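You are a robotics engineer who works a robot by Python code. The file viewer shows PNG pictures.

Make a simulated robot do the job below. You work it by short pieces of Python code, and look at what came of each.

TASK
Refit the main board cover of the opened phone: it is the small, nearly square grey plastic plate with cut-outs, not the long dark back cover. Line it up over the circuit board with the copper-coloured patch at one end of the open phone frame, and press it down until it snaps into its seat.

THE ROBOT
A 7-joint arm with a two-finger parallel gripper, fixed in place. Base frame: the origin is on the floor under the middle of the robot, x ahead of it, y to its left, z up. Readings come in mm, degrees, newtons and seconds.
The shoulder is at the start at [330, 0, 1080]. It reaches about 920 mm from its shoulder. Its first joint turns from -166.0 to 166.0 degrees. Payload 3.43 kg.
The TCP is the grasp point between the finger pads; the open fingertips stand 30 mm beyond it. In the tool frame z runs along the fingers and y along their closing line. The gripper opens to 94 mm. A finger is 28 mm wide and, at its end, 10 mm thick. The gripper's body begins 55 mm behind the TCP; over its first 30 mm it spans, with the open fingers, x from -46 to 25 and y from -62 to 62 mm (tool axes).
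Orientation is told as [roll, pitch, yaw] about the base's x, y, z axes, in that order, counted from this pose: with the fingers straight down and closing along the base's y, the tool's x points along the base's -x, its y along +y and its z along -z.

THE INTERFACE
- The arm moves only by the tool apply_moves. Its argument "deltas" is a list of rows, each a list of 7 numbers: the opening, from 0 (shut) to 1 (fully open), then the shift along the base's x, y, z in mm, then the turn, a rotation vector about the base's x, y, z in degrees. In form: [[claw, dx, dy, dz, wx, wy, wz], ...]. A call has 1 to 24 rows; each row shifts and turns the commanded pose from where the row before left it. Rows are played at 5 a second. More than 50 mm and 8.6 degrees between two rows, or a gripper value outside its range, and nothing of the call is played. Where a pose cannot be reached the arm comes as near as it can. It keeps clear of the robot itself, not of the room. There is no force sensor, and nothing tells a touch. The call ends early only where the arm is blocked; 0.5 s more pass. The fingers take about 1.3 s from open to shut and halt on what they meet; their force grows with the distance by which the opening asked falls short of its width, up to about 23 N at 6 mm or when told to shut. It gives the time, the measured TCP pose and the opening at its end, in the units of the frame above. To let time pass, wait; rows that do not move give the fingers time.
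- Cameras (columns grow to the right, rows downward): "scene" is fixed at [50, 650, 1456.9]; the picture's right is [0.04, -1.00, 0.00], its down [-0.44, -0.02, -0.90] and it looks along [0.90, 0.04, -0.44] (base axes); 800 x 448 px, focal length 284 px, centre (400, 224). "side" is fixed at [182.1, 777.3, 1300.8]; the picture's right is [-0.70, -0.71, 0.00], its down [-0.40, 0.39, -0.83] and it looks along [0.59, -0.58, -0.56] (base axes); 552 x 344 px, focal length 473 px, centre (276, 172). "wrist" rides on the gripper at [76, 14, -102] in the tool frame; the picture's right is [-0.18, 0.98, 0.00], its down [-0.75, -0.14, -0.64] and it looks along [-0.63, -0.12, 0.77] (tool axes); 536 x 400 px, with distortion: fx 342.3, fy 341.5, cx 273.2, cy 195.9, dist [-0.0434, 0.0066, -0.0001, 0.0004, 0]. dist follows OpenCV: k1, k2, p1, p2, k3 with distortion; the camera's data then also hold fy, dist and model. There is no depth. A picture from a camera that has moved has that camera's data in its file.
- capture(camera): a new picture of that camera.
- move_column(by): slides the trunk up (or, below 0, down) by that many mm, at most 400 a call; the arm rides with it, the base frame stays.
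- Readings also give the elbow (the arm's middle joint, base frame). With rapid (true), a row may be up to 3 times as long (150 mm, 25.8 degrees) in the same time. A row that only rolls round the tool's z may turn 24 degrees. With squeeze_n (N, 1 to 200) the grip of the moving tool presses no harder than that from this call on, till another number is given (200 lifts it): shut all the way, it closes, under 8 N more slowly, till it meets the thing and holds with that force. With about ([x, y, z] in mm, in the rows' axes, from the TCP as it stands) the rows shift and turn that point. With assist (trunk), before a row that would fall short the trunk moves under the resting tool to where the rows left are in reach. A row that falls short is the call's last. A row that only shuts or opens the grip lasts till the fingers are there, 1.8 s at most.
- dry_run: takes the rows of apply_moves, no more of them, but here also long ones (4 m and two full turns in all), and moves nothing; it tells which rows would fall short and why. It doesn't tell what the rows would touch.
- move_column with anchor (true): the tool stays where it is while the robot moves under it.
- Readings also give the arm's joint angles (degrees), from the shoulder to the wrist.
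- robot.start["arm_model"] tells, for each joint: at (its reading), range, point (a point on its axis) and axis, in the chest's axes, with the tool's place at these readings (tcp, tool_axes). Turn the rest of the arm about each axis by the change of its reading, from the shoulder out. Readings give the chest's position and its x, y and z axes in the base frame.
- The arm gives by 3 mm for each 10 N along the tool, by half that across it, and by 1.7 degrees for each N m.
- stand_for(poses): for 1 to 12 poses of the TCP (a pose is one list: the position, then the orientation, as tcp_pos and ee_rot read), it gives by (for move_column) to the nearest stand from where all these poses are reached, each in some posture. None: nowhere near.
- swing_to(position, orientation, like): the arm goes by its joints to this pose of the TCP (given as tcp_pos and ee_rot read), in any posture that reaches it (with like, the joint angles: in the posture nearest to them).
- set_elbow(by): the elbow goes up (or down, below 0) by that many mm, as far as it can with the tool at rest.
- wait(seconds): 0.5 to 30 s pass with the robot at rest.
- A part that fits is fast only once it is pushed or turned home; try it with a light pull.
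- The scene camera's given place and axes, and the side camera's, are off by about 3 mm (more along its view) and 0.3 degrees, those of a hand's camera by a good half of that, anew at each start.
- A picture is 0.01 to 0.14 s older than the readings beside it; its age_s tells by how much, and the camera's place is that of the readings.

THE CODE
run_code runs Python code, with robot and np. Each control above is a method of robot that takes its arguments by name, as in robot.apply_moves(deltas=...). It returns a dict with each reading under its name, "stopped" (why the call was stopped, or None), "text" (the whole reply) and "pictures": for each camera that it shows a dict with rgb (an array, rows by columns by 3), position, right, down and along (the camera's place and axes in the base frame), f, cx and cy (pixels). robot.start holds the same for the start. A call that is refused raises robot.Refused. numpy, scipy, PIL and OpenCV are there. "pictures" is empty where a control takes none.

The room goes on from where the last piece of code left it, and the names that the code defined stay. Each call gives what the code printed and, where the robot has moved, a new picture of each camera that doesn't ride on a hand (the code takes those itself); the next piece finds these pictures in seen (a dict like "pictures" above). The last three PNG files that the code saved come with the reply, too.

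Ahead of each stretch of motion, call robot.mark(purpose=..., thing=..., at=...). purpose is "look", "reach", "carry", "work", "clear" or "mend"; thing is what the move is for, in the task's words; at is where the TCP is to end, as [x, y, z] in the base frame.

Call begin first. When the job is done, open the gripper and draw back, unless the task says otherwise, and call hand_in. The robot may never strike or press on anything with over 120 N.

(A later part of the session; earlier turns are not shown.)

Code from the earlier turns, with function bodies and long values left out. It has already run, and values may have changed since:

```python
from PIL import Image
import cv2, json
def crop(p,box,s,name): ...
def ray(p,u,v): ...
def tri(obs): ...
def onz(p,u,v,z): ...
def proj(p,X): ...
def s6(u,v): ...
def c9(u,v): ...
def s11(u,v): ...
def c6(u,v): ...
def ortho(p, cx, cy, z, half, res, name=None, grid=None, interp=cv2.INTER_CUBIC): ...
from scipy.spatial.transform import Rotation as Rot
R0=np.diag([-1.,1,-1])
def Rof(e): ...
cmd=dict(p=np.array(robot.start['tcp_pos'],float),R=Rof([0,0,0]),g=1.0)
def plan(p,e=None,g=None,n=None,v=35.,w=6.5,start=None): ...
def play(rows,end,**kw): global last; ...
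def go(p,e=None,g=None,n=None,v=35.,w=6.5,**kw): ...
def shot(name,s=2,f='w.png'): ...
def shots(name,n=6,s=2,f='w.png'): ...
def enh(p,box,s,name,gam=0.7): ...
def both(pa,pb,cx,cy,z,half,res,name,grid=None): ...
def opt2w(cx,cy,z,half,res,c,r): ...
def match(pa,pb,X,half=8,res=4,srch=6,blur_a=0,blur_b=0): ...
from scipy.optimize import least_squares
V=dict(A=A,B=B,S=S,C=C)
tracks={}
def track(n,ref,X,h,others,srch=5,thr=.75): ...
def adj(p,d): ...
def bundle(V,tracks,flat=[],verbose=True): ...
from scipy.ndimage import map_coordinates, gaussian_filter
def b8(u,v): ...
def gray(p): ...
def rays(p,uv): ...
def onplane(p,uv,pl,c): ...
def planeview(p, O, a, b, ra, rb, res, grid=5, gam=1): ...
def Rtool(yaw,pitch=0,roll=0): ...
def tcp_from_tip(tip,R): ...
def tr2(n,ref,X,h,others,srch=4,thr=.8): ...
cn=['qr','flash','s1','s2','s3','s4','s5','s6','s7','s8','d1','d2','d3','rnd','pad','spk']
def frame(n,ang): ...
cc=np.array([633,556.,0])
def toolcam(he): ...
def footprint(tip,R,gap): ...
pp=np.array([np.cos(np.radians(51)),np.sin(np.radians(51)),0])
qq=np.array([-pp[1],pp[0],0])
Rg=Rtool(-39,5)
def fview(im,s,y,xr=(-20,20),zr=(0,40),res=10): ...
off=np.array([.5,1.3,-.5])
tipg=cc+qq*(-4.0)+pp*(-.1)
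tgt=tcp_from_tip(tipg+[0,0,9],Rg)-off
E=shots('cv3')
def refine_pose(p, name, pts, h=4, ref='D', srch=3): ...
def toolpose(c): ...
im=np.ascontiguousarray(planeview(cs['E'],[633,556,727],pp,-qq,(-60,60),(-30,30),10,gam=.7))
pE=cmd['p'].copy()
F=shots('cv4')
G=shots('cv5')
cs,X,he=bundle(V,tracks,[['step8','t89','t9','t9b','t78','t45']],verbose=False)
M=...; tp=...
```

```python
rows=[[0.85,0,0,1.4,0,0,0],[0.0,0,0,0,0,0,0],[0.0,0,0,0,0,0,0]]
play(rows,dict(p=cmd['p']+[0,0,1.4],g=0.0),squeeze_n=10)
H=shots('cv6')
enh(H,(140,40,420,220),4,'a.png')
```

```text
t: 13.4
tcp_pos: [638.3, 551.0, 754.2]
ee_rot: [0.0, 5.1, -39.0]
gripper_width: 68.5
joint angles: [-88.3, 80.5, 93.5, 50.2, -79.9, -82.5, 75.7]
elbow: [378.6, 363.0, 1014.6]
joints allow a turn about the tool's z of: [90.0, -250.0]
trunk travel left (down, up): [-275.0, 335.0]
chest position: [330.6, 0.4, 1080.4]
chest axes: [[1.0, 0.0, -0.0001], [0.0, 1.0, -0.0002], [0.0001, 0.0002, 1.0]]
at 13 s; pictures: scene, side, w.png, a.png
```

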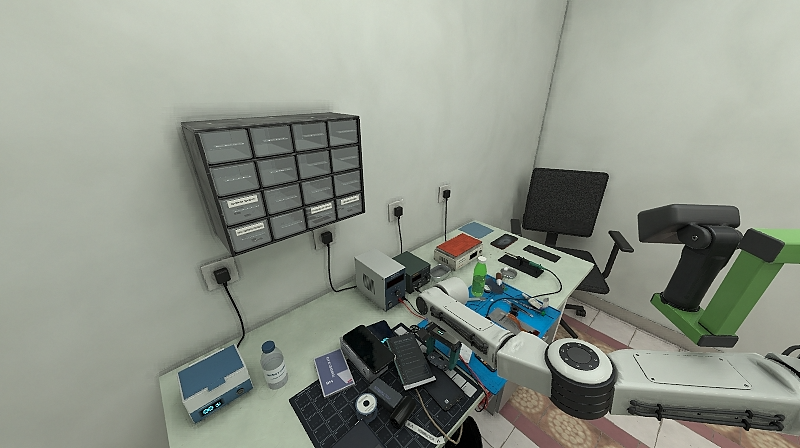

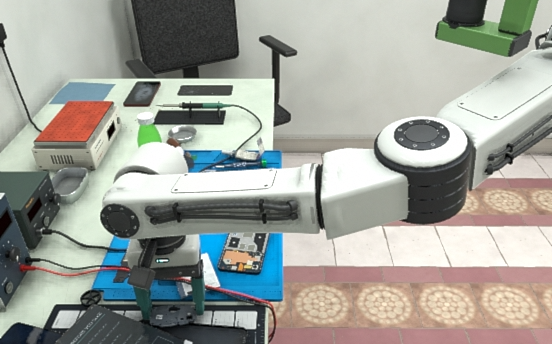

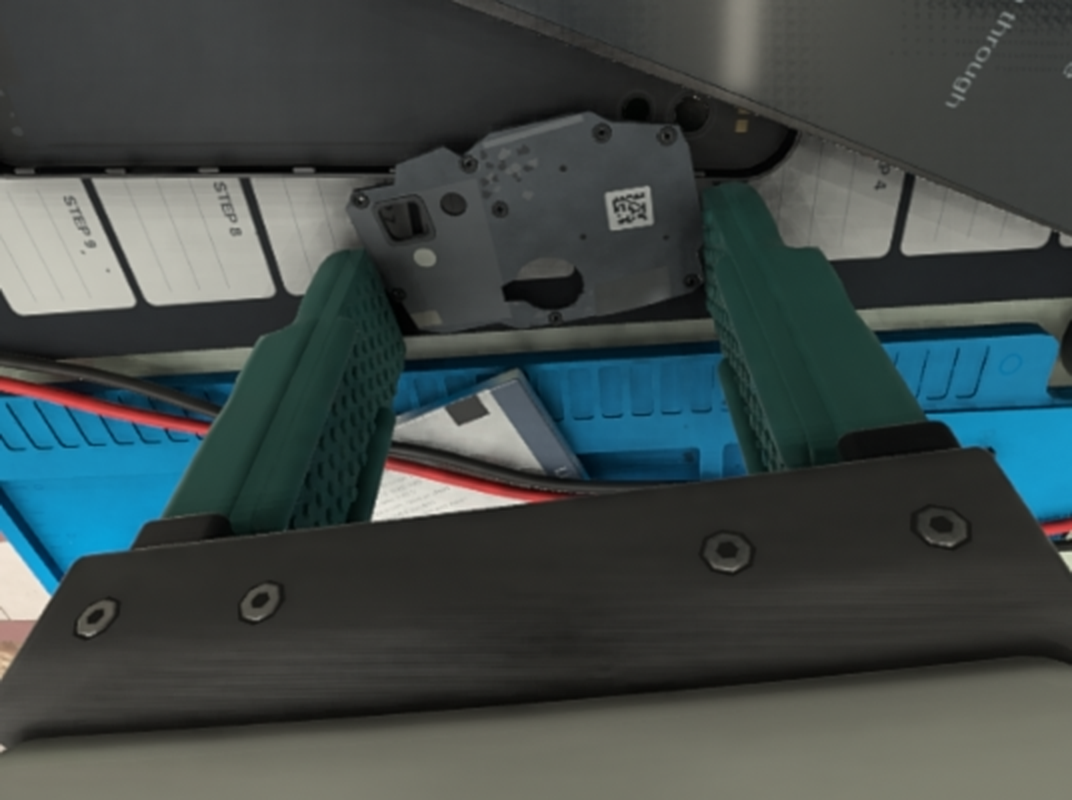

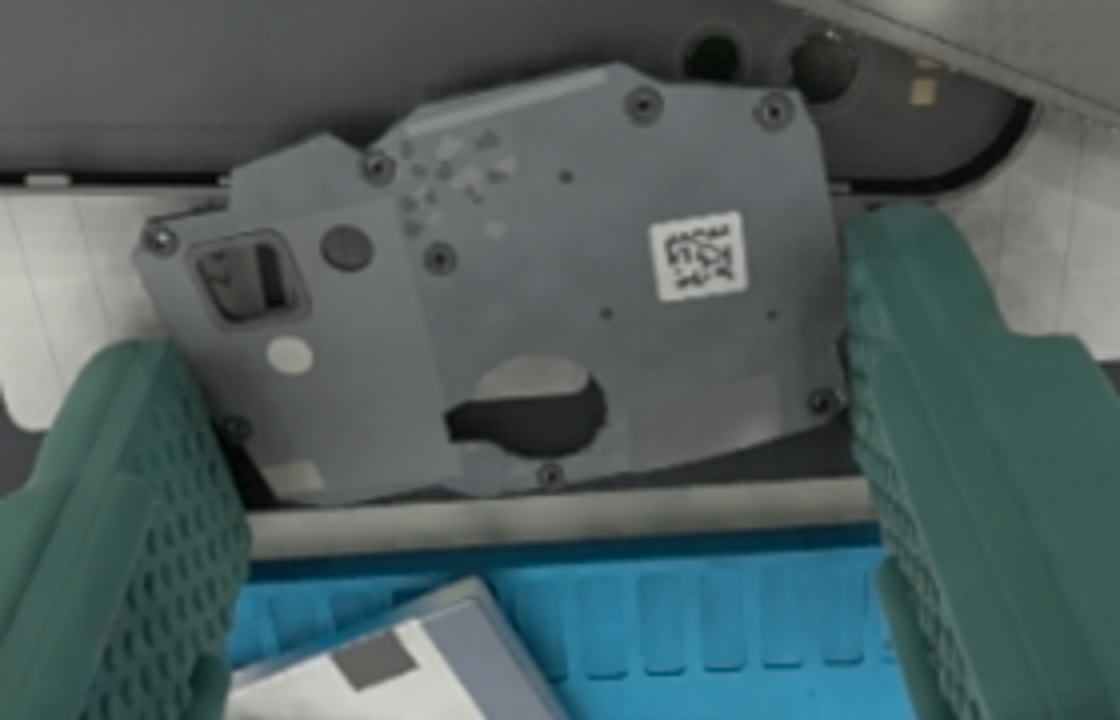

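```python
# cover model frame from bundle
Q=np.array([X[n] for n in cn]);c0=Q.mean(0);nn=np.linalg.svd(Q-c0)[2][2];nn*=np.sign(nn[2])
Ua,Vb=frame(nn,62);cm=X['d2']+(cc-np.array([638.35,564.9,728.46]));cm=cm-nn*((cm-c0)@nn)
Mc=np.stack([Ua,Vb,nn],1);model={n:Mc.T@(X[n]-cm) for n in cn}
print({n:v.round(1).tolist() for n,v in model.items()})
tex=planeview(cs['F'],cm,Ua,-Vb,(-45,45),(-32,32),12,gam=.7)
ga,gb_=np.meshgrid(np.arange(-36,36,.4),np.arange(-24,27,.4))
poly=np.array([(-32.5,17),(-29,19.5),(-8,18),(-4,23),(16,22.5),(31,17),(32.5,-3),(31,-17),(10,-19.5),(-8,-16.5),(-29,-13),(-32.5,-4)],np.float32)
ins=np.array([cv2.pointPolygonTest(poly,(float(a),float(b)),False)>0 for a,b in zip(ga.ravel(),gb_.ravel())])
pa,pb=ga.ravel(),gb_.ravel()
ins&=~(np.hypot(pa-1,pb+10.7)<8.5)&~((pa>-11)&(pa<0)&(abs(pb+10.3)<4.5))&~((abs(pa+23.6)<5.3)&(abs(pb-12.3)<5.3))&~((pa>8)&(pa<27)&(pb<-11))
MP=np.stack([pa[ins],pb[ins],0*pa[ins]],1)
def hp(p,s1=.6,s2=5):
    g=gray(p);g=np.log(g+10);return gaussian_filter(g,s1)-gaussian_filter(g,s2)
def samp(g,uv):return map_coordinates(g,uv[:,::-1].T,order=1,mode='nearest')
def lg(p,s=.6):return gaussian_filter(np.log(gray(p)+10),s)
MT=samp(lg(F),proj(cs['F'],cm+MP@Mc.T))
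Bas=np.stack([np.ones(len(MP))]+[(MP[:,0]/35)**i*(MP[:,1]/25)**j for i in range(5) for j in range(4) if 0<i+j<=4],1)
def coverfit(cam,c,M,sel=None,fixz=False):
    sel=np.ones(len(MP),bool) if sel is None else sel
    Qb=np.linalg.qr(np.c_[Bas[sel],MT[sel]])[0];x=np.zeros(6)
    for s in(1.5,.6):
        g=lg(cam,s)
        def f(x):
            Mx=M@Rot.from_rotvec(np.radians(x[3:])).as_matrix();v=samp(g,proj(cam,c+x[:3]+MP[sel]@Mx.T));return v-Qb@(Qb.T@v)
        r=least_squares(f,x,loss='soft_l1',f_scale=.05,diff_step=None,x_scale=1.,jac='3-point');x=r.x
    return c+x[:3],M@Rot.from_rotvec(np.radians(x[3:])).as_matrix(),float(np.std(r.fun))
def pnp(cam,px,c,M):
    ns=list(px);P=np.array([model[n] for n in ns]);P[:,2]=0;uv=np.array([px[n] for n in ns])
    r=least_squares(lambda x:(proj(cam,c+x[:3]+P@(M@Rot.from_rotvec(np.radians(x[3:])).as_matrix()).T)-uv).ravel(),np.zeros(6))
    return c+r.x[:3],M@Rot.from_rotvec(np.radians(r.x[3:])).as_matrix(),np.abs(r.fun).max()
def e4(u,v):return(140+u/4-.5,40+v/4-.5)
TCh=toolcam(he);tpG,MG=toolpose(cs['G'])
Ht=dict(TCh,rgb=H['rgb'])
ch,Mh,e=pnp(Ht,dict(s2=e4(160,238),s3=e4(376,167),s4=e4(440,260),s5=e4(550,475),s6=e4(643,105),s7=e4(773,112),s8=e4(822,402),flash=e4(289,355),rnd=e4(347,248),d1=e4(566,177),d2=e4(606,314),d3=e4(772,315)),MG.T@(cm-tpG),MG.T@Mc)
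print(ch,Mh.T,e)
ch,Mh,e=coverfit(Ht,ch,Mh);print(ch,Mh.T.round(3).tolist(),e)
for q in[(-34.3,18),(-34.4,3),(-34.4,-6),(33.8,3),(34.1,-6),(34.1,-17)]:print(q,ch+Mh@[*q,0])
t2=planeview(Ht,ch,Mh[:,0],-Mh[:,1],(-45,45),(-32,32),12,gam=.7)
Image.fromarray(np.vstack([tex,t2])).save('a.png')
```

```text
{'qr': [20.6, 3.9, -0.1], 'flash': [-22.7, 2.9, -0.2], 's1': [-32.2, -4.9, -0.0], 's2': [-30.2, 18.2, -0.1], 's3': [-7.1, 20.5, 0.1], 's4': [-4.4, 9.7, 0.1], 's5': [-0.6, -20.1, 0.1], 's6': [18.2, 20.0, 0.2], 's7': [29.9, 16.5, -0.1], 's8': [30.4, -17.4, 0.0], 'd1': [10.0, 15.0, -0.0], 'd2': [10.4, -0.6, -0.1], 'd3': [26.7, -4.8, -0.1], 'rnd': [-13.0, 13.0, 0.2], 'pad': [-28.6, -12.9, 0.1], 'spk': [2.1, 11.3, -0.1]}
[ 9.61 -0.22 25.36] [[ 0.07  1.   -0.03]
 [ 0.99 -0.07 -0.09]
 [-0.1  -0.02 -1.  ]] 1.1208832114797218
[ 9.19 -0.3  25.89] [[0.077, 0.996, -0.05], [0.992, -0.081, -0.094], [-0.097, -0.042, -0.994]] 0.04830338646629224
(-34.3, 18) [ 24.4  -35.92  25.91]
(-34.4, 3) [  9.51 -34.8   27.32]
(-34.4, -6) [  0.58 -34.06  28.16]
(33.8, 3) [14.77 33.12 23.93]
(34.1, -6) [ 5.86 34.15 24.76]
(34.1, -17) [-5.06 35.05 25.79]
at 13 s; pictures: a.png
```

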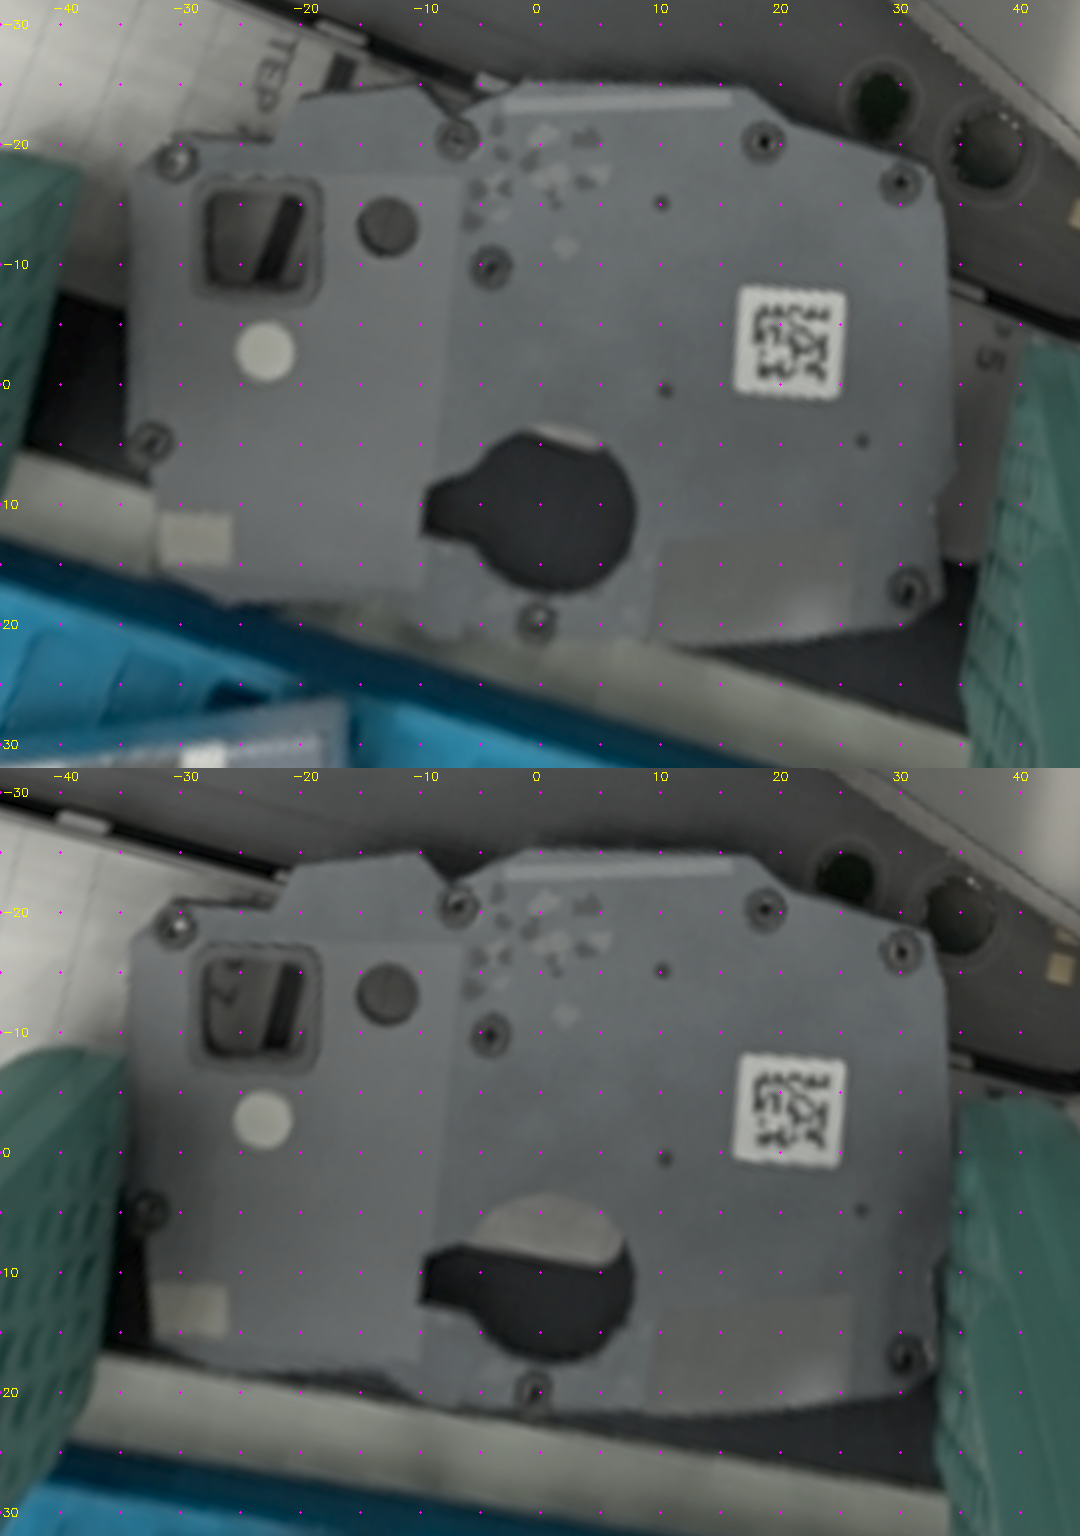

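```python
def tool_for(cw,ang,ch,Mh,tilt=None):
    u,v=frame(np.array([0,0,1.]),ang);Mw=np.stack([u,v,[0,0,1]],1)
    Mt=Mw@Mh.T;return np.array(cw,float)-Mt@ch,Rot.from_matrix(Mt@R0)
tp_,Rp=tool_for([641,411,757],37.3,ch,Mh);print(tp_,Rp.as_euler('xyz',degrees=True))
r1,e1=plan(cmd['p']+[0,-2,32],n=6)
r2,e2=plan(tp_,Rp,start=e1,v=22)
r3,e3=plan(tp_-[0,0,26],Rp,start=e2)
print(robot.dry_run(deltas=r1+r2+r3)['text'])
robot.mark(purpose='carry',thing='main board cover',at=(tp_-[0,0,25]).round().tolist())
play(r1,e1)
I=shots('cv7')
It=dict(TCh,rgb=I['rgb']);ch2,Mh2,e=coverfit(It,ch,Mh);print(ch2,Mh2.T.round(3).tolist(),e)
enh(I,(140,40,420,220),4,'a.png')
```

```text
[645.76 406.19 783.63] [ -2.42  -5.59 -57.14]
every row is in reach
t: 14.9
tcp_pos: [638.2, 549.7, 785.5]
ee_rot: [0.0, 5.1, -39.1]
gripper_width: 69.6
joint angles: [-89.3, 82.8, 92.0, 52.9, -80.5, -85.4, 74.7]
elbow: [371.3, 364.8, 1031.0]
joints allow a turn about the tool's z of: [90.0, -250.0]
trunk travel left (down, up): [-275.0, 335.0]
chest position: [330.6, 0.4, 1080.4]
chest axes: [[1.0, 0.0, -0.0001], [0.0, 1.0, -0.0002], [0.0001, 0.0002, 1.0]]
[15.79  2.08 18.13] [[0.176, 0.885, 0.43], [0.927, -0.002, -0.376], [-0.332, 0.465, -0.821]] 0.2544493502593907
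at 15 s; pictures: scene, side, w.png, a.png
```

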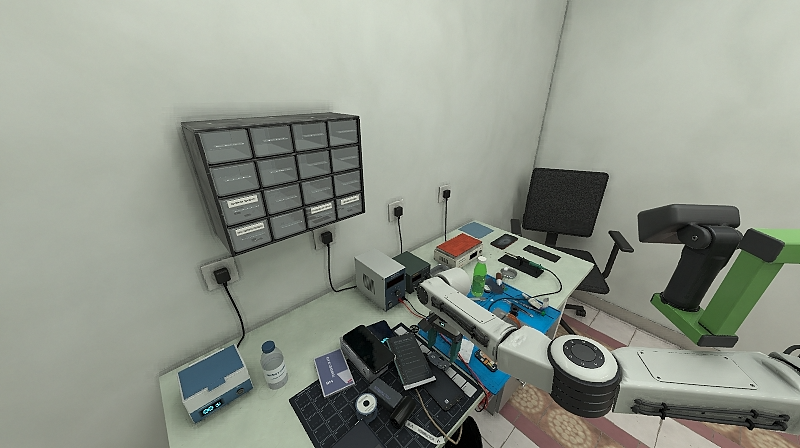

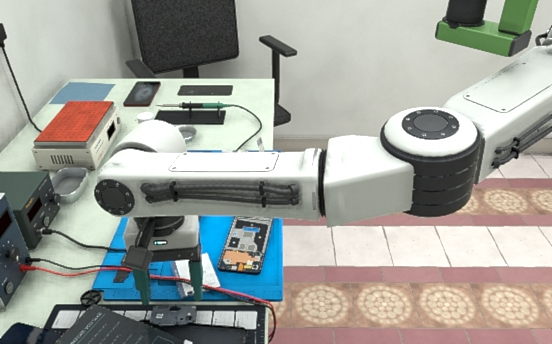

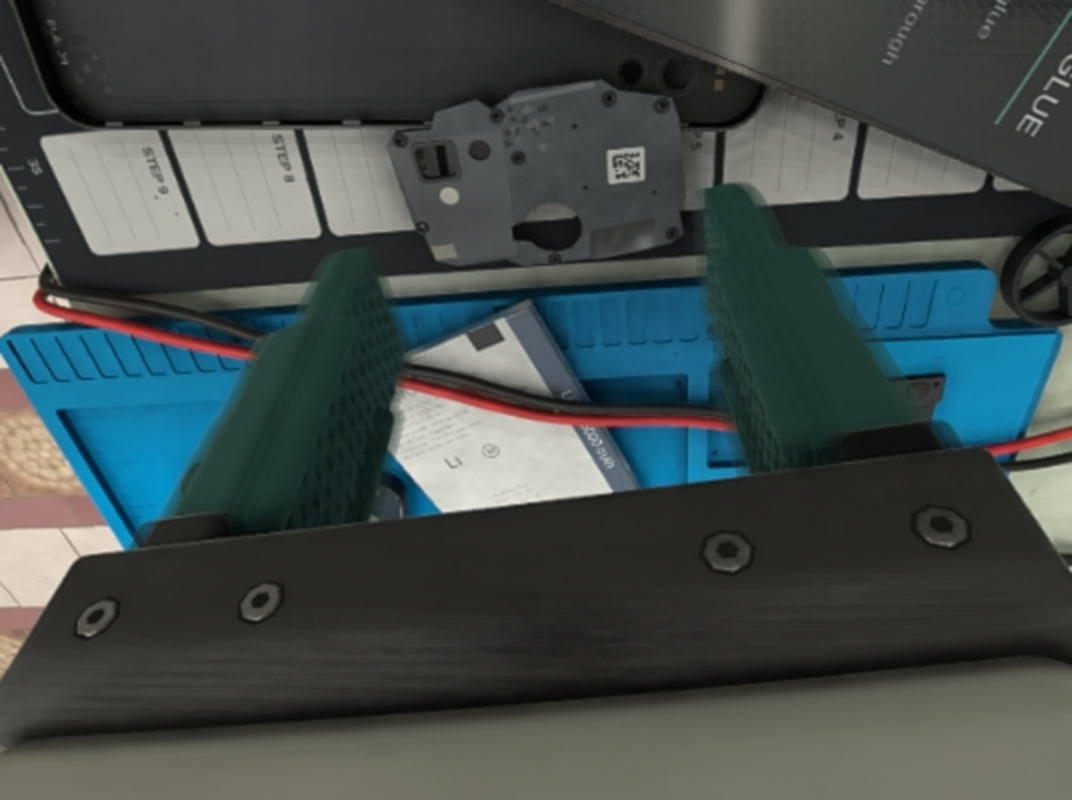

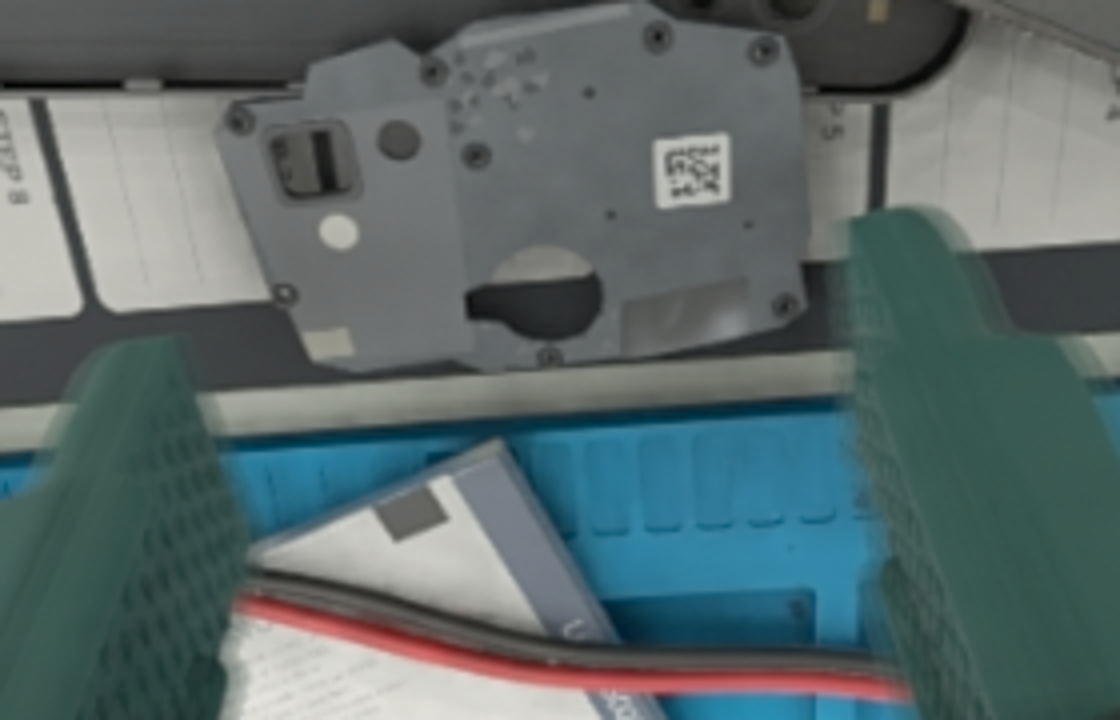

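```python
ims=[]
for i in range(4):
    q=robot.capture(camera='wrist');ims.append(q['pictures']['wrist']['rgb']);print(q['text'],q['taken'])
Image.fromarray(np.vstack([np.hstack(ims[:2]),np.hstack(ims[2:])])).save('a.png')
```

```text
taken 
taken 
taken 
taken
at 17 s; pictures: a.png
```

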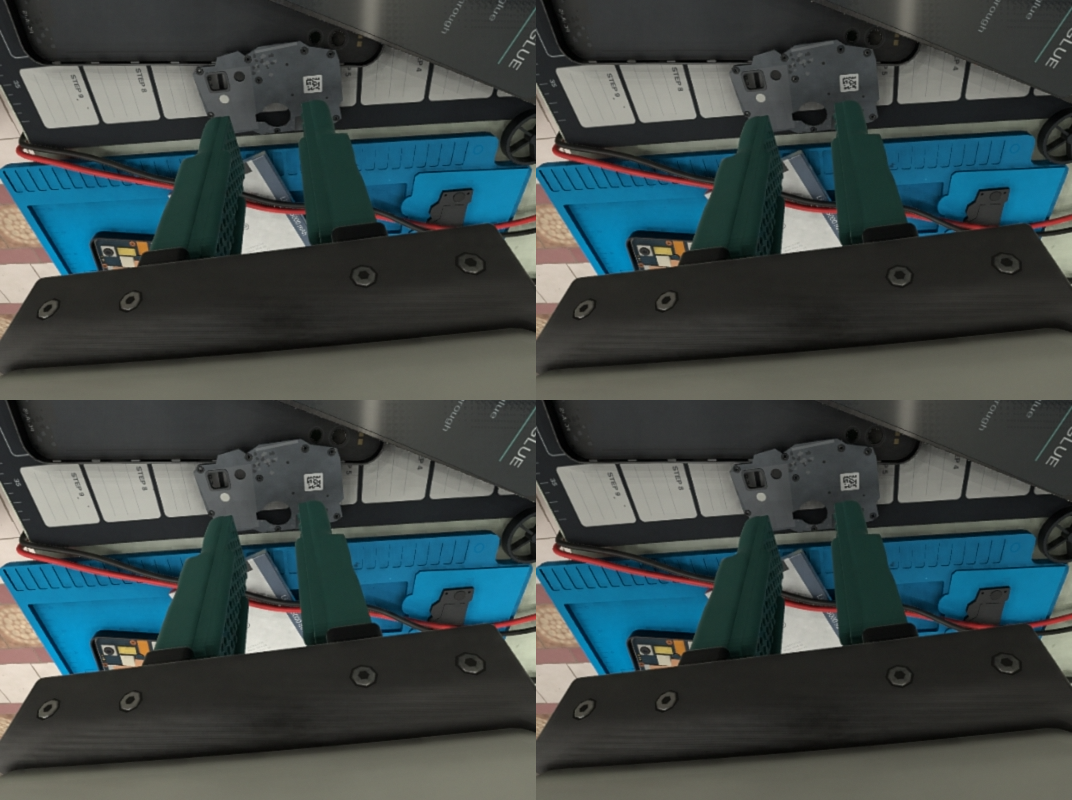

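```python
V['I']=I
refine_pose(I,'I',['batblack','t89','t78','t9','gold','Li','recyc'],ref='D',srch=3)
print([n for n in tracks if 'I' in tracks[n]])
cs,X,he=bundle(V,tracks,[['step8','t89','t9','t9b','t78','t45']],verbose=False);print(he,X['t78'],X['gold'])
for k in'GI':
    tp,M=toolpose(cs[k]);print(k,'tcp',tp,'tip',tp+30*M[:,2],Rot.from_matrix(M@R0).as_euler('xyz',degrees=True))
print(cmd['p'])
c2,M2,e=pnp(cs['I'],dict(s2=e4(240,120),s3=e4(432,72),s4=e4(476,155),s5=e4(550,357),s6=e4(657,36),s7=e4(763,50),s8=e4(784,304),s1=e4(285,293),flash=e4(338,232),rnd=e4(400,140),d1=e4(589,93),d2=e4(610,215),d3=e4(748,225)),cm,Mc)
c2,M2,e=coverfit(cs['I'],c2,M2);print(c2,M2.T.round(3).tolist(),e,np.degrees(np.arctan2(M2[1,0],M2[0,0])))
for q in[(-34.3,18),(-34.4,3),(-34.4,-6),(-31,-15),(33.8,15),(33.8,3),(34.6,-7),(33.5,-17),(0,-21)]:
    P=c2+M2@[*q,0];print(q,P,'pq',(P-cc)@pp,(P-cc)@qq)
Image.fromarray(planeview(cs['I'],[633,556,728],pp,-qq,(-60,60),(-35,30),10,gam=.7)).save('a.png')
```

```text
['Li', 'recyc', 'batblack', 't89', 't9', 't78', 'gold']
[-1.45  0.91  0.09  0.07 -0.07 -0.01] [592.24 509.61 724.35] [642.47 600.7  725.25]
G tcp [637.6  550.83 753.9 ] tip [635.57 552.61 724.02] [  0.2    5.16 -39.05]
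I tcp [638.03 549.02 786.23] tip [635.99 550.69 756.35] [  0.03   5.04 -39.08]
[636.48 548.36 786.39]
[629.47 557.23 729.49] [[0.638, 0.769, 0.039], [-0.761, 0.623, 0.184], [0.117, -0.147, 0.982]] 0.035703988035943796 50.28774071273544
(-34.3, 18) [593.87 542.07 731.46] pq -35.45167855776299 21.63651744663756
(-34.4, 3) [605.22 532.65 728.7 ] pq -35.62753950782456 6.8935104748370035
(-34.4, -6) [612.07 527.05 727.05] pq -35.67310613726223 -1.9530390005148037
(-31, -15) [621.09 524.06 725.53] pq -32.32150946607458 -10.841821704587081
(33.8, 15) [639.64 592.54 733.56] pq 32.576315145929904 17.84176089332657
(33.8, 3) [648.76 585.07 731.36] pq 32.51555964001303 6.046361592857464
(34.6, -7) [656.88 579.46 729.55] pq 33.26426259307251 -3.793075054487268
(33.5, -17) [663.79 572.39 727.67] pq 32.114550760488456 -13.608910779900043
(0, -21) [645.44 544.15 725.63] pq -1.3777512427432868 -17.12458902844873
at 17 s; pictures: a.png
```

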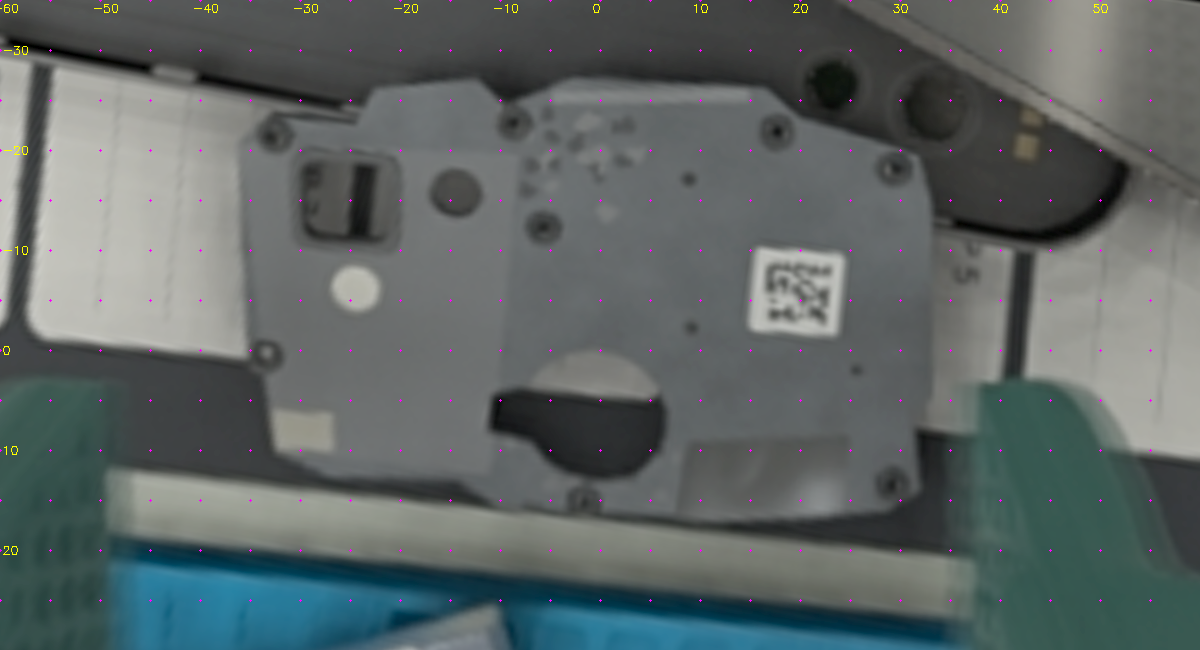

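```python
offB=np.array([1.3,.6,-.4])
Rg2=Rtool(-39.6,3.5,1.6)
tip2=cc+pp*(-1.2)+qq*(-4.0);tip2[2]=724.5
tg=tcp_from_tip(tip2,Rg2)-offB
print(footprint(tip2+[0,0,1.55],Rg2,69))
robot.mark(purpose='mend',thing='main board cover',at=tg.round().tolist())
cmd['g']=0.84
rows,end=plan(tg,Rg2,n=8)
play([[0.84,0,0,0,0,0,0]]+rows,end,squeeze_n=200)
J=shots('cv8');V['J']=J
refine_pose(J,'J',['batblack','t89','t78','t9','gold'],ref='F',srch=3)
cs,X,he=bundle(V,tracks,[['step8','t89','t9','t9b','t78','t45']],verbose=False);print(he,X['t78'],[n for n in tracks if 'J' in tracks[n]])
for k in'GJ':
    tp,M=toolpose(cs[k]);print(k,'tcp',tp,'tip',tp+30*M[:,2],Rot.from_matrix(M@R0).as_euler('xyz',degrees=True))
print(cmd['p'],tip2)
c3,M3,e=coverfit(cs['J'],c2,M2);print(c3,e)
print('in tool',M.T@(c3-tp),(M.T@M3).T.round(3).tolist())
enh(J,(140,40,420,220),4,'a.png')
```

```text
[array([[624.09, 517.11, 724.23],
       [602.56, 534.92, 725.94],
       [596.17, 527.23, 725.66],
       [617.71, 509.42, 723.96]]), array([[668.15, 570.18, 726.16],
       [646.61, 587.99, 727.87],
       [653.  , 595.68, 728.14],
       [674.53, 577.87, 726.44]])]
t: 20.8
tcp_pos: [635.1, 550.4, 754.3]
ee_rot: [1.5, 3.5, -39.4]
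gripper_width: 78.9
joint angles: [-90.3, 81.2, 94.2, 52.9, -81.6, -80.8, 75.4]
elbow: [368.4, 365.1, 1017.0]
joints allow a turn about the tool's z of: [90.0, -250.0]
trunk travel left (down, up): [-270.0, 340.0]
chest position: [330.0, 0.2, 1074.2]
chest axes: [[1.0, 0.0, -0.0001], [0.0, 1.0, -0.0002], [0.0001, 0.0002, 1.0]]
[-1.46  1.01  0.22  0.08 -0.06 -0.01] [592.14 509.7  724.13] ['batblack', 't89', 't9', 't78', 'gold']
G tcp [637.49 550.86 753.87] tip [635.45 552.64 723.99] [  0.2    5.17 -39.04]
J tcp [635.97 550.56 754.53] tip [635.13 552.36 724.6 ] [  1.65   3.43 -39.35]
[634.93 550.14 754.83] [635.35 552.55 724.5 ]
[629.37 557.38 729.35] 0.032755242292768584
in tool [ 7.91  0.35 25.73] [[-0.006, 1.0, -0.005], [0.992, 0.005, -0.126], [-0.126, -0.006, -0.992]]
at 21 s; pictures: scene, side, w.png, a.png
```

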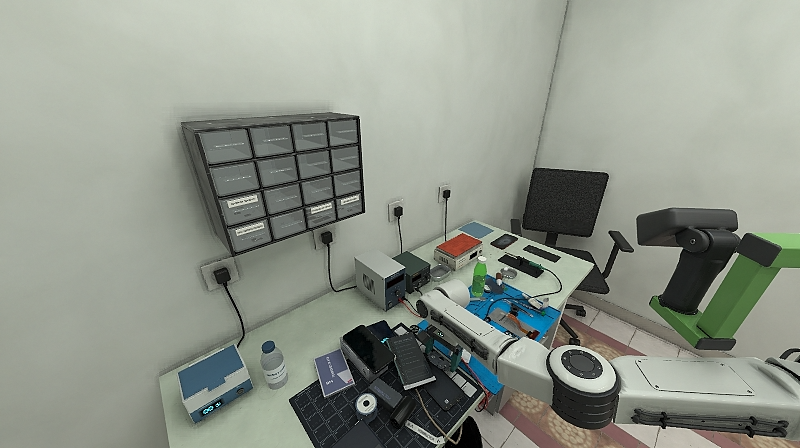

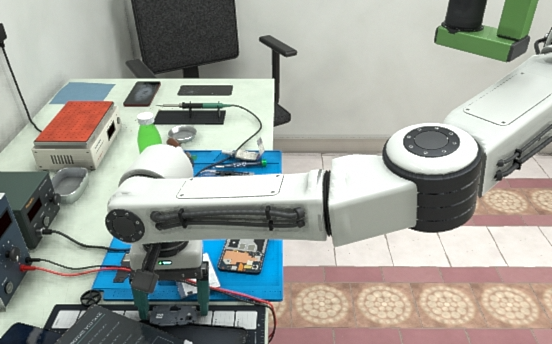

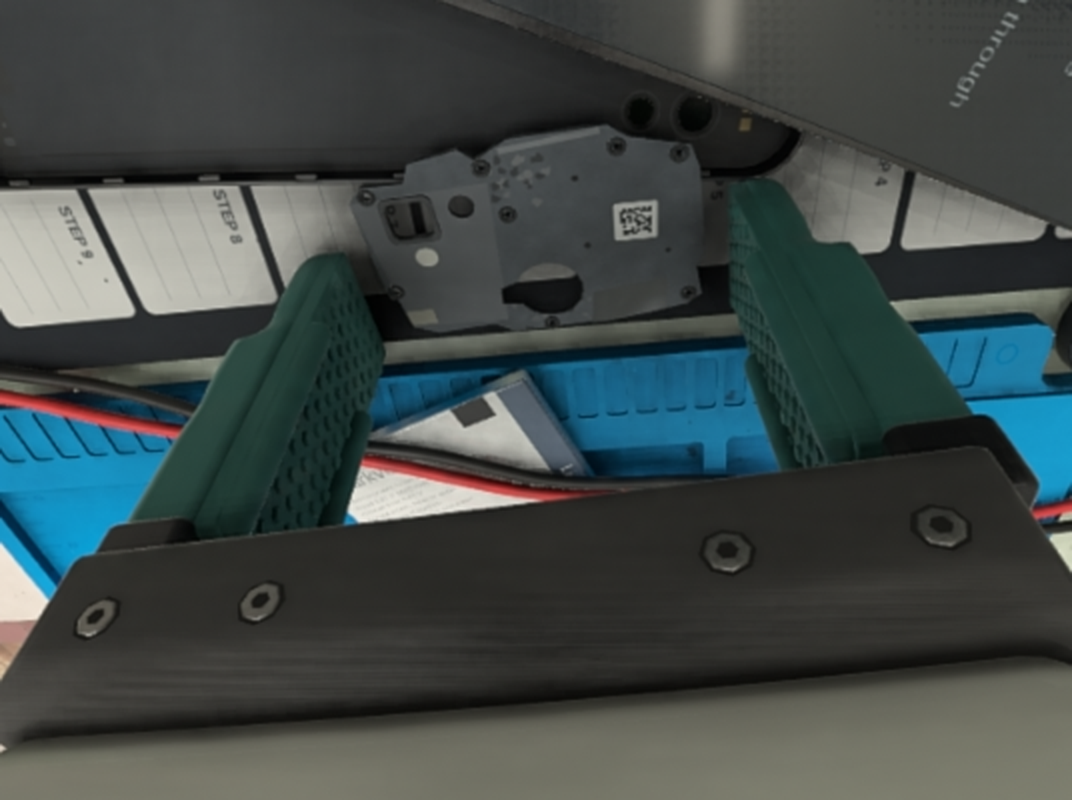

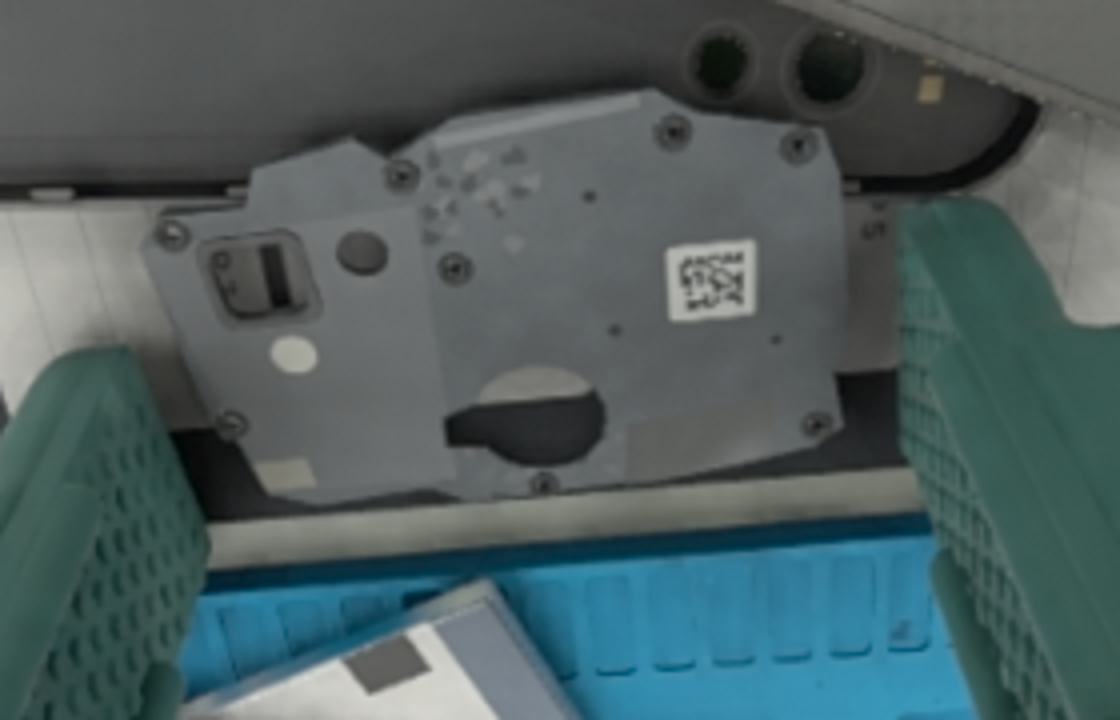

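```python
gg=63.3/94
play([[gg,0,0,0,0,0,0]]*4,dict(g=gg))
TCh=toolcam(he)
K=shots('cv9');Kt=dict(TCh,rgb=K['rgb'])
ch,Mh,e=coverfit(Kt,M.T@(c3-tp),M.T@M3);print(ch,Mh.T.round(3).tolist(),e)
enh(K,(140,40,420,220),4,'a.png')
```

```text
t: 22.5
tcp_pos: [635.2, 550.6, 754.2]
ee_rot: [1.4, 3.5, -39.8]
gripper_width: 67.6
joint angles: [-90.2, 81.2, 94.1, 52.7, -81.6, -80.8, 76.1]
elbow: [368.4, 365.1, 1017.0]
joints allow a turn about the tool's z of: [90.0, -250.0]
trunk travel left (down, up): [-270.0, 340.0]
chest position: [330.0, 0.2, 1074.2]
chest axes: [[1.0, 0.0, -0.0001], [0.0, 1.0, -0.0002], [0.0001, 0.0002, 1.0]]
[ 7.95 -0.06 25.69] [[0.005, 1.0, -0.016], [0.991, -0.007, -0.131], [-0.131, -0.015, -0.991]] 0.0501633171717633
at 23 s; pictures: scene, side, w.png, a.png
```

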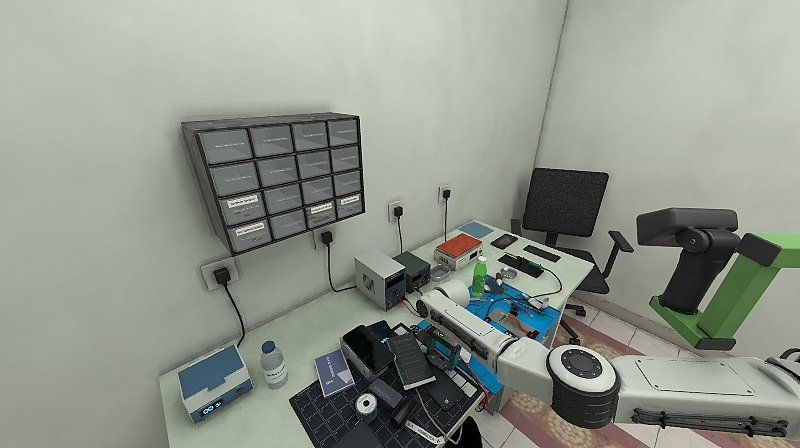

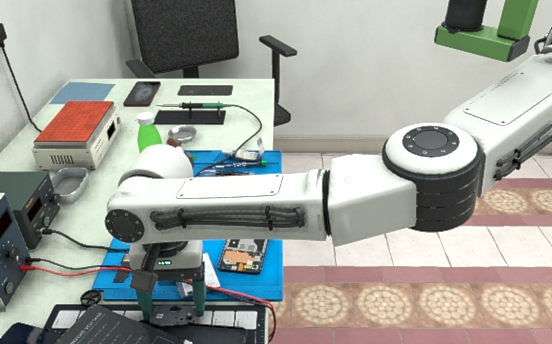

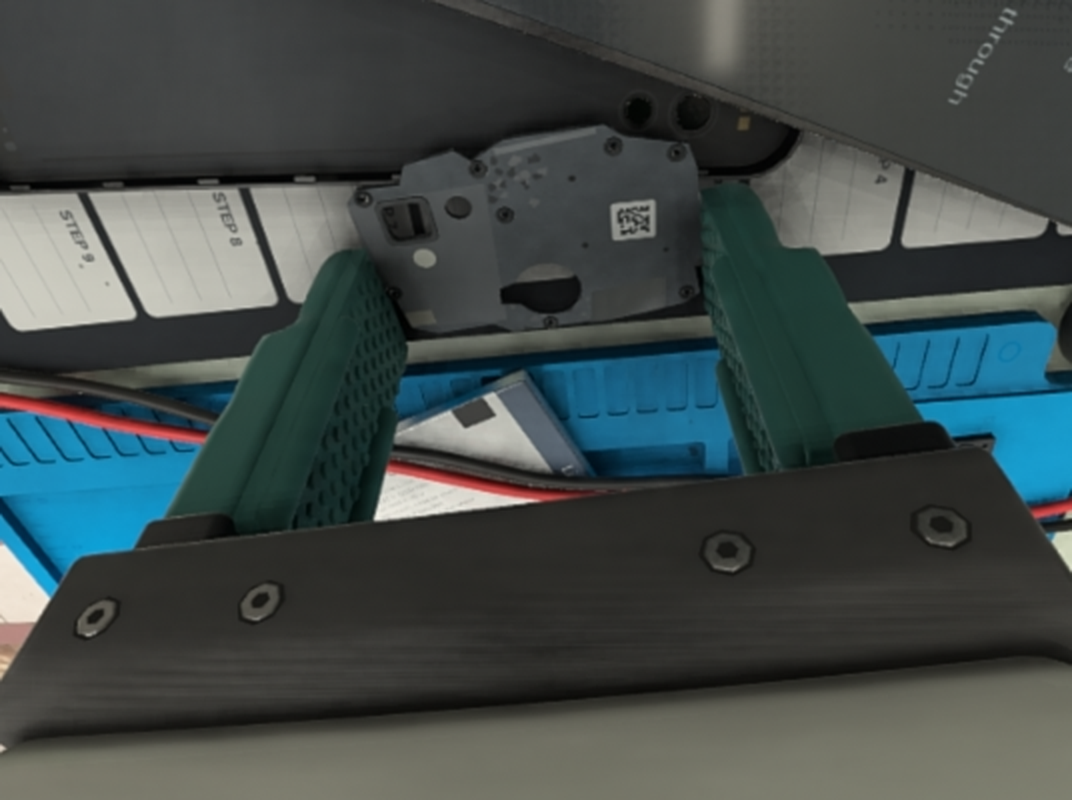

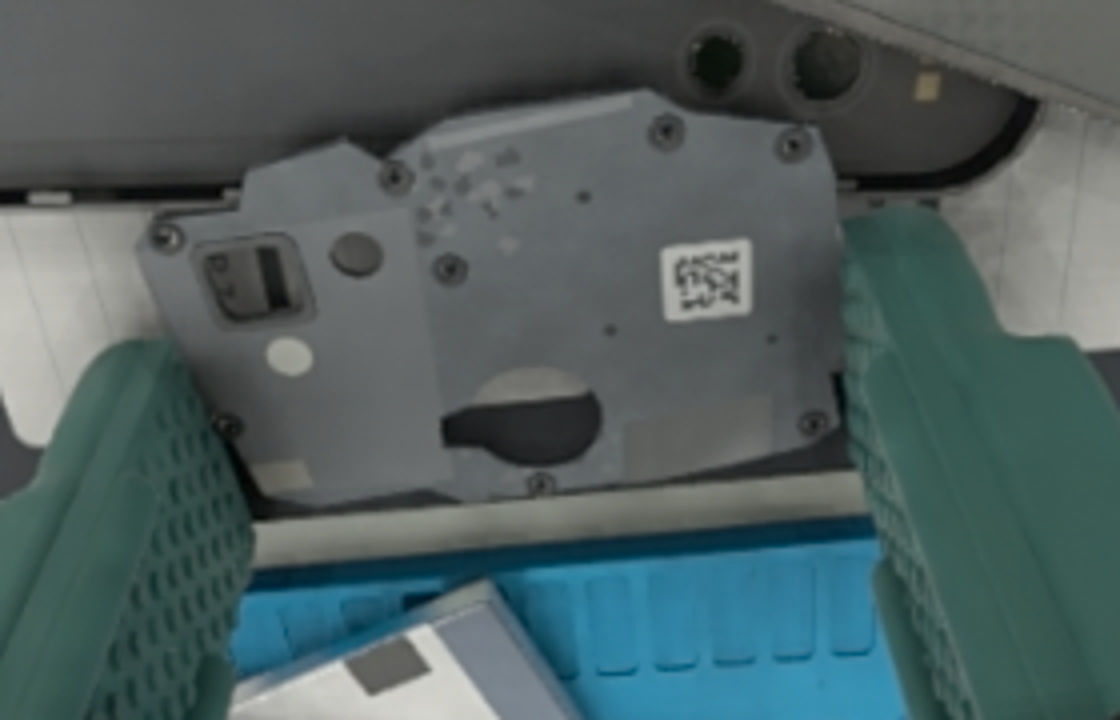

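```python
tp_,Rp=tool_for([641,411,731],37.3,ch,Mh);print(tp_,Rp.as_euler('xyz',degrees=True))
robot.mark(purpose='carry',thing='main board cover',at=tp_.round().tolist())
go(cmd['p']+[0,-2,28],n=6)
L=shots('cv10');Lt=dict(TCh,rgb=L['rgb'])
ch2,Mh2,e=coverfit(Lt,ch,Mh);print(ch2,Mh2.T.round(3).tolist(),e)
```

```text
[644.08 407.68 757.51] [ -0.89  -7.56 -52.96]
t: 24.0
tcp_pos: [635.7, 549.2, 782.7]
ee_rot: [1.4, 3.5, -39.8]
gripper_width: 67.6
joint angles: [-91.1, 83.2, 92.7, 55.1, -82.2, -83.4, 75.0]
elbow: [360.4, 367.4, 1029.4]
joints allow a turn about the tool's z of: [90.0, -250.0]
trunk travel left (down, up): [-270.0, 340.0]
chest position: [330.0, 0.2, 1074.2]
chest axes: [[1.0, 0.0, -0.0001], [0.0, 1.0, -0.0002], [0.0001, 0.0002, 1.0]]
[ 7.98 -0.05 25.67] [[0.006, 1.0, -0.02], [0.991, -0.008, -0.137], [-0.137, -0.019, -0.99]] 0.06451712299056014
at 24 s; pictures: scene, side, w.png
```

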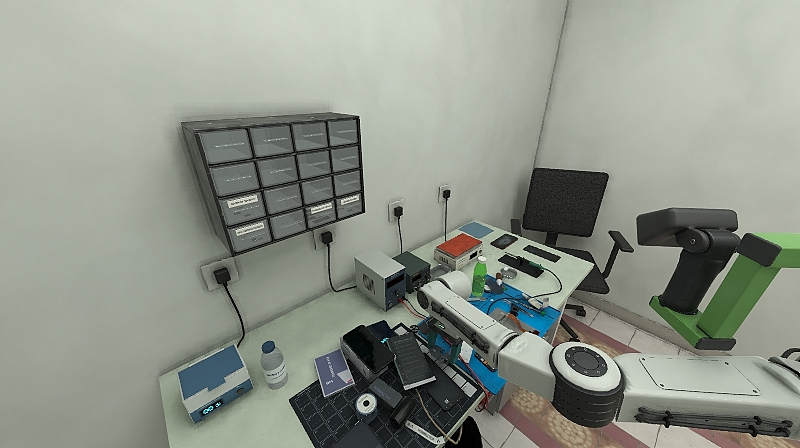

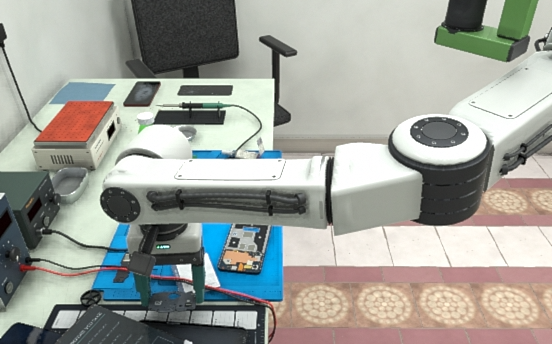

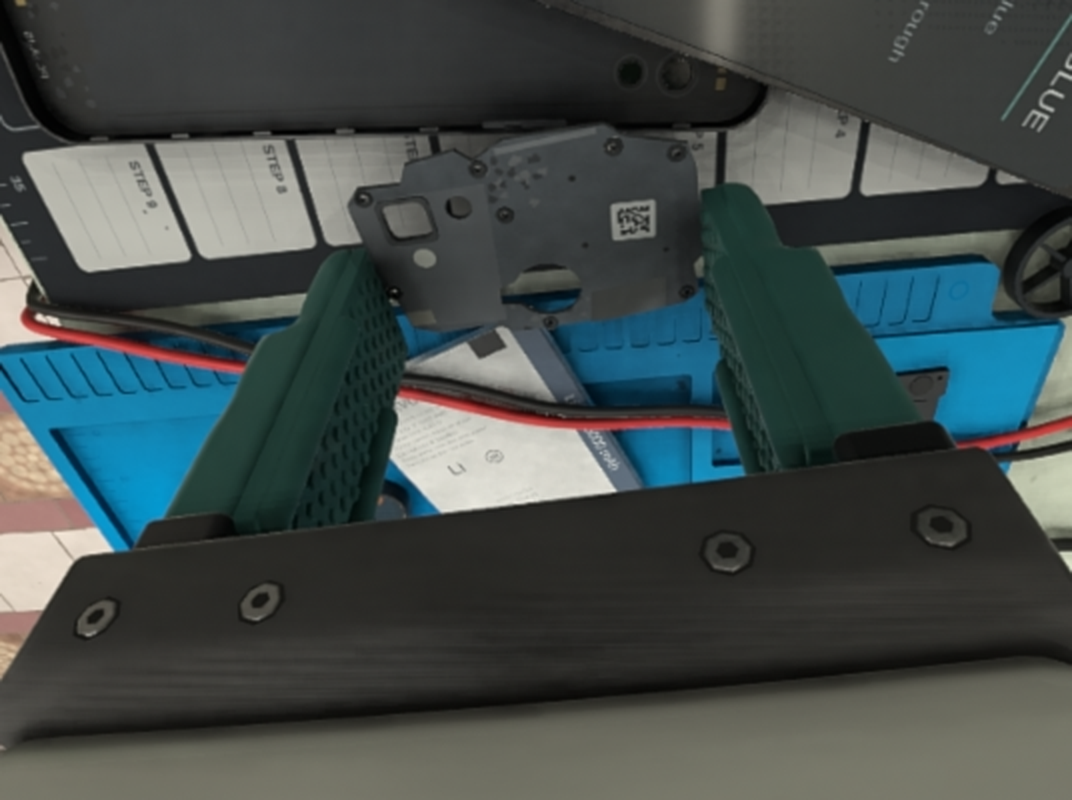

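```python
tp_,Rp=tool_for([641,411,764],37.3,ch,Mh)
rows,end=plan(tp_-offB,Rp,v=22)
print(len(rows),robot.dry_run(deltas=rows)['text'])
play(rows,end)
N=shots('ph2');Nt=dict(TCh,rgb=N['rgb'])
selm=np.hypot(MP[:,0]+13,MP[:,1]-13)>3.6
ch2,Mh2,e=coverfit(Nt,ch,Mh,selm);print(ch2,Mh2.T.round(3).tolist(),e)
enh(N,(140,20,420,220),4,'a.png')
```

```text
10 every row is in reach
t: 26.5
tcp_pos: [642.9, 409.3, 789.3]
ee_rot: [-0.9, -7.5, -52.9]
gripper_width: 67.6
joint angles: [-99.5, 81.0, 92.9, 83.0, -88.8, -84.3, 69.6]
elbow: [305.9, 369.7, 1013.8]
joints allow a turn about the tool's z of: [100.0, -240.0]
trunk travel left (down, up): [-270.0, 340.0]
chest position: [330.3, 0.0, 1072.8]
chest axes: [[1.0, 0.0, -0.0001], [0.0, 1.0, -0.0002], [0.0001, 0.0002, 1.0]]
[ 7.86 -0.05 25.83] [[0.005, 1.0, -0.017], [0.992, -0.007, -0.126], [-0.126, -0.016, -0.992]] 0.052181725146377374
at 26 s; pictures: scene, side, w.png, a.png
```

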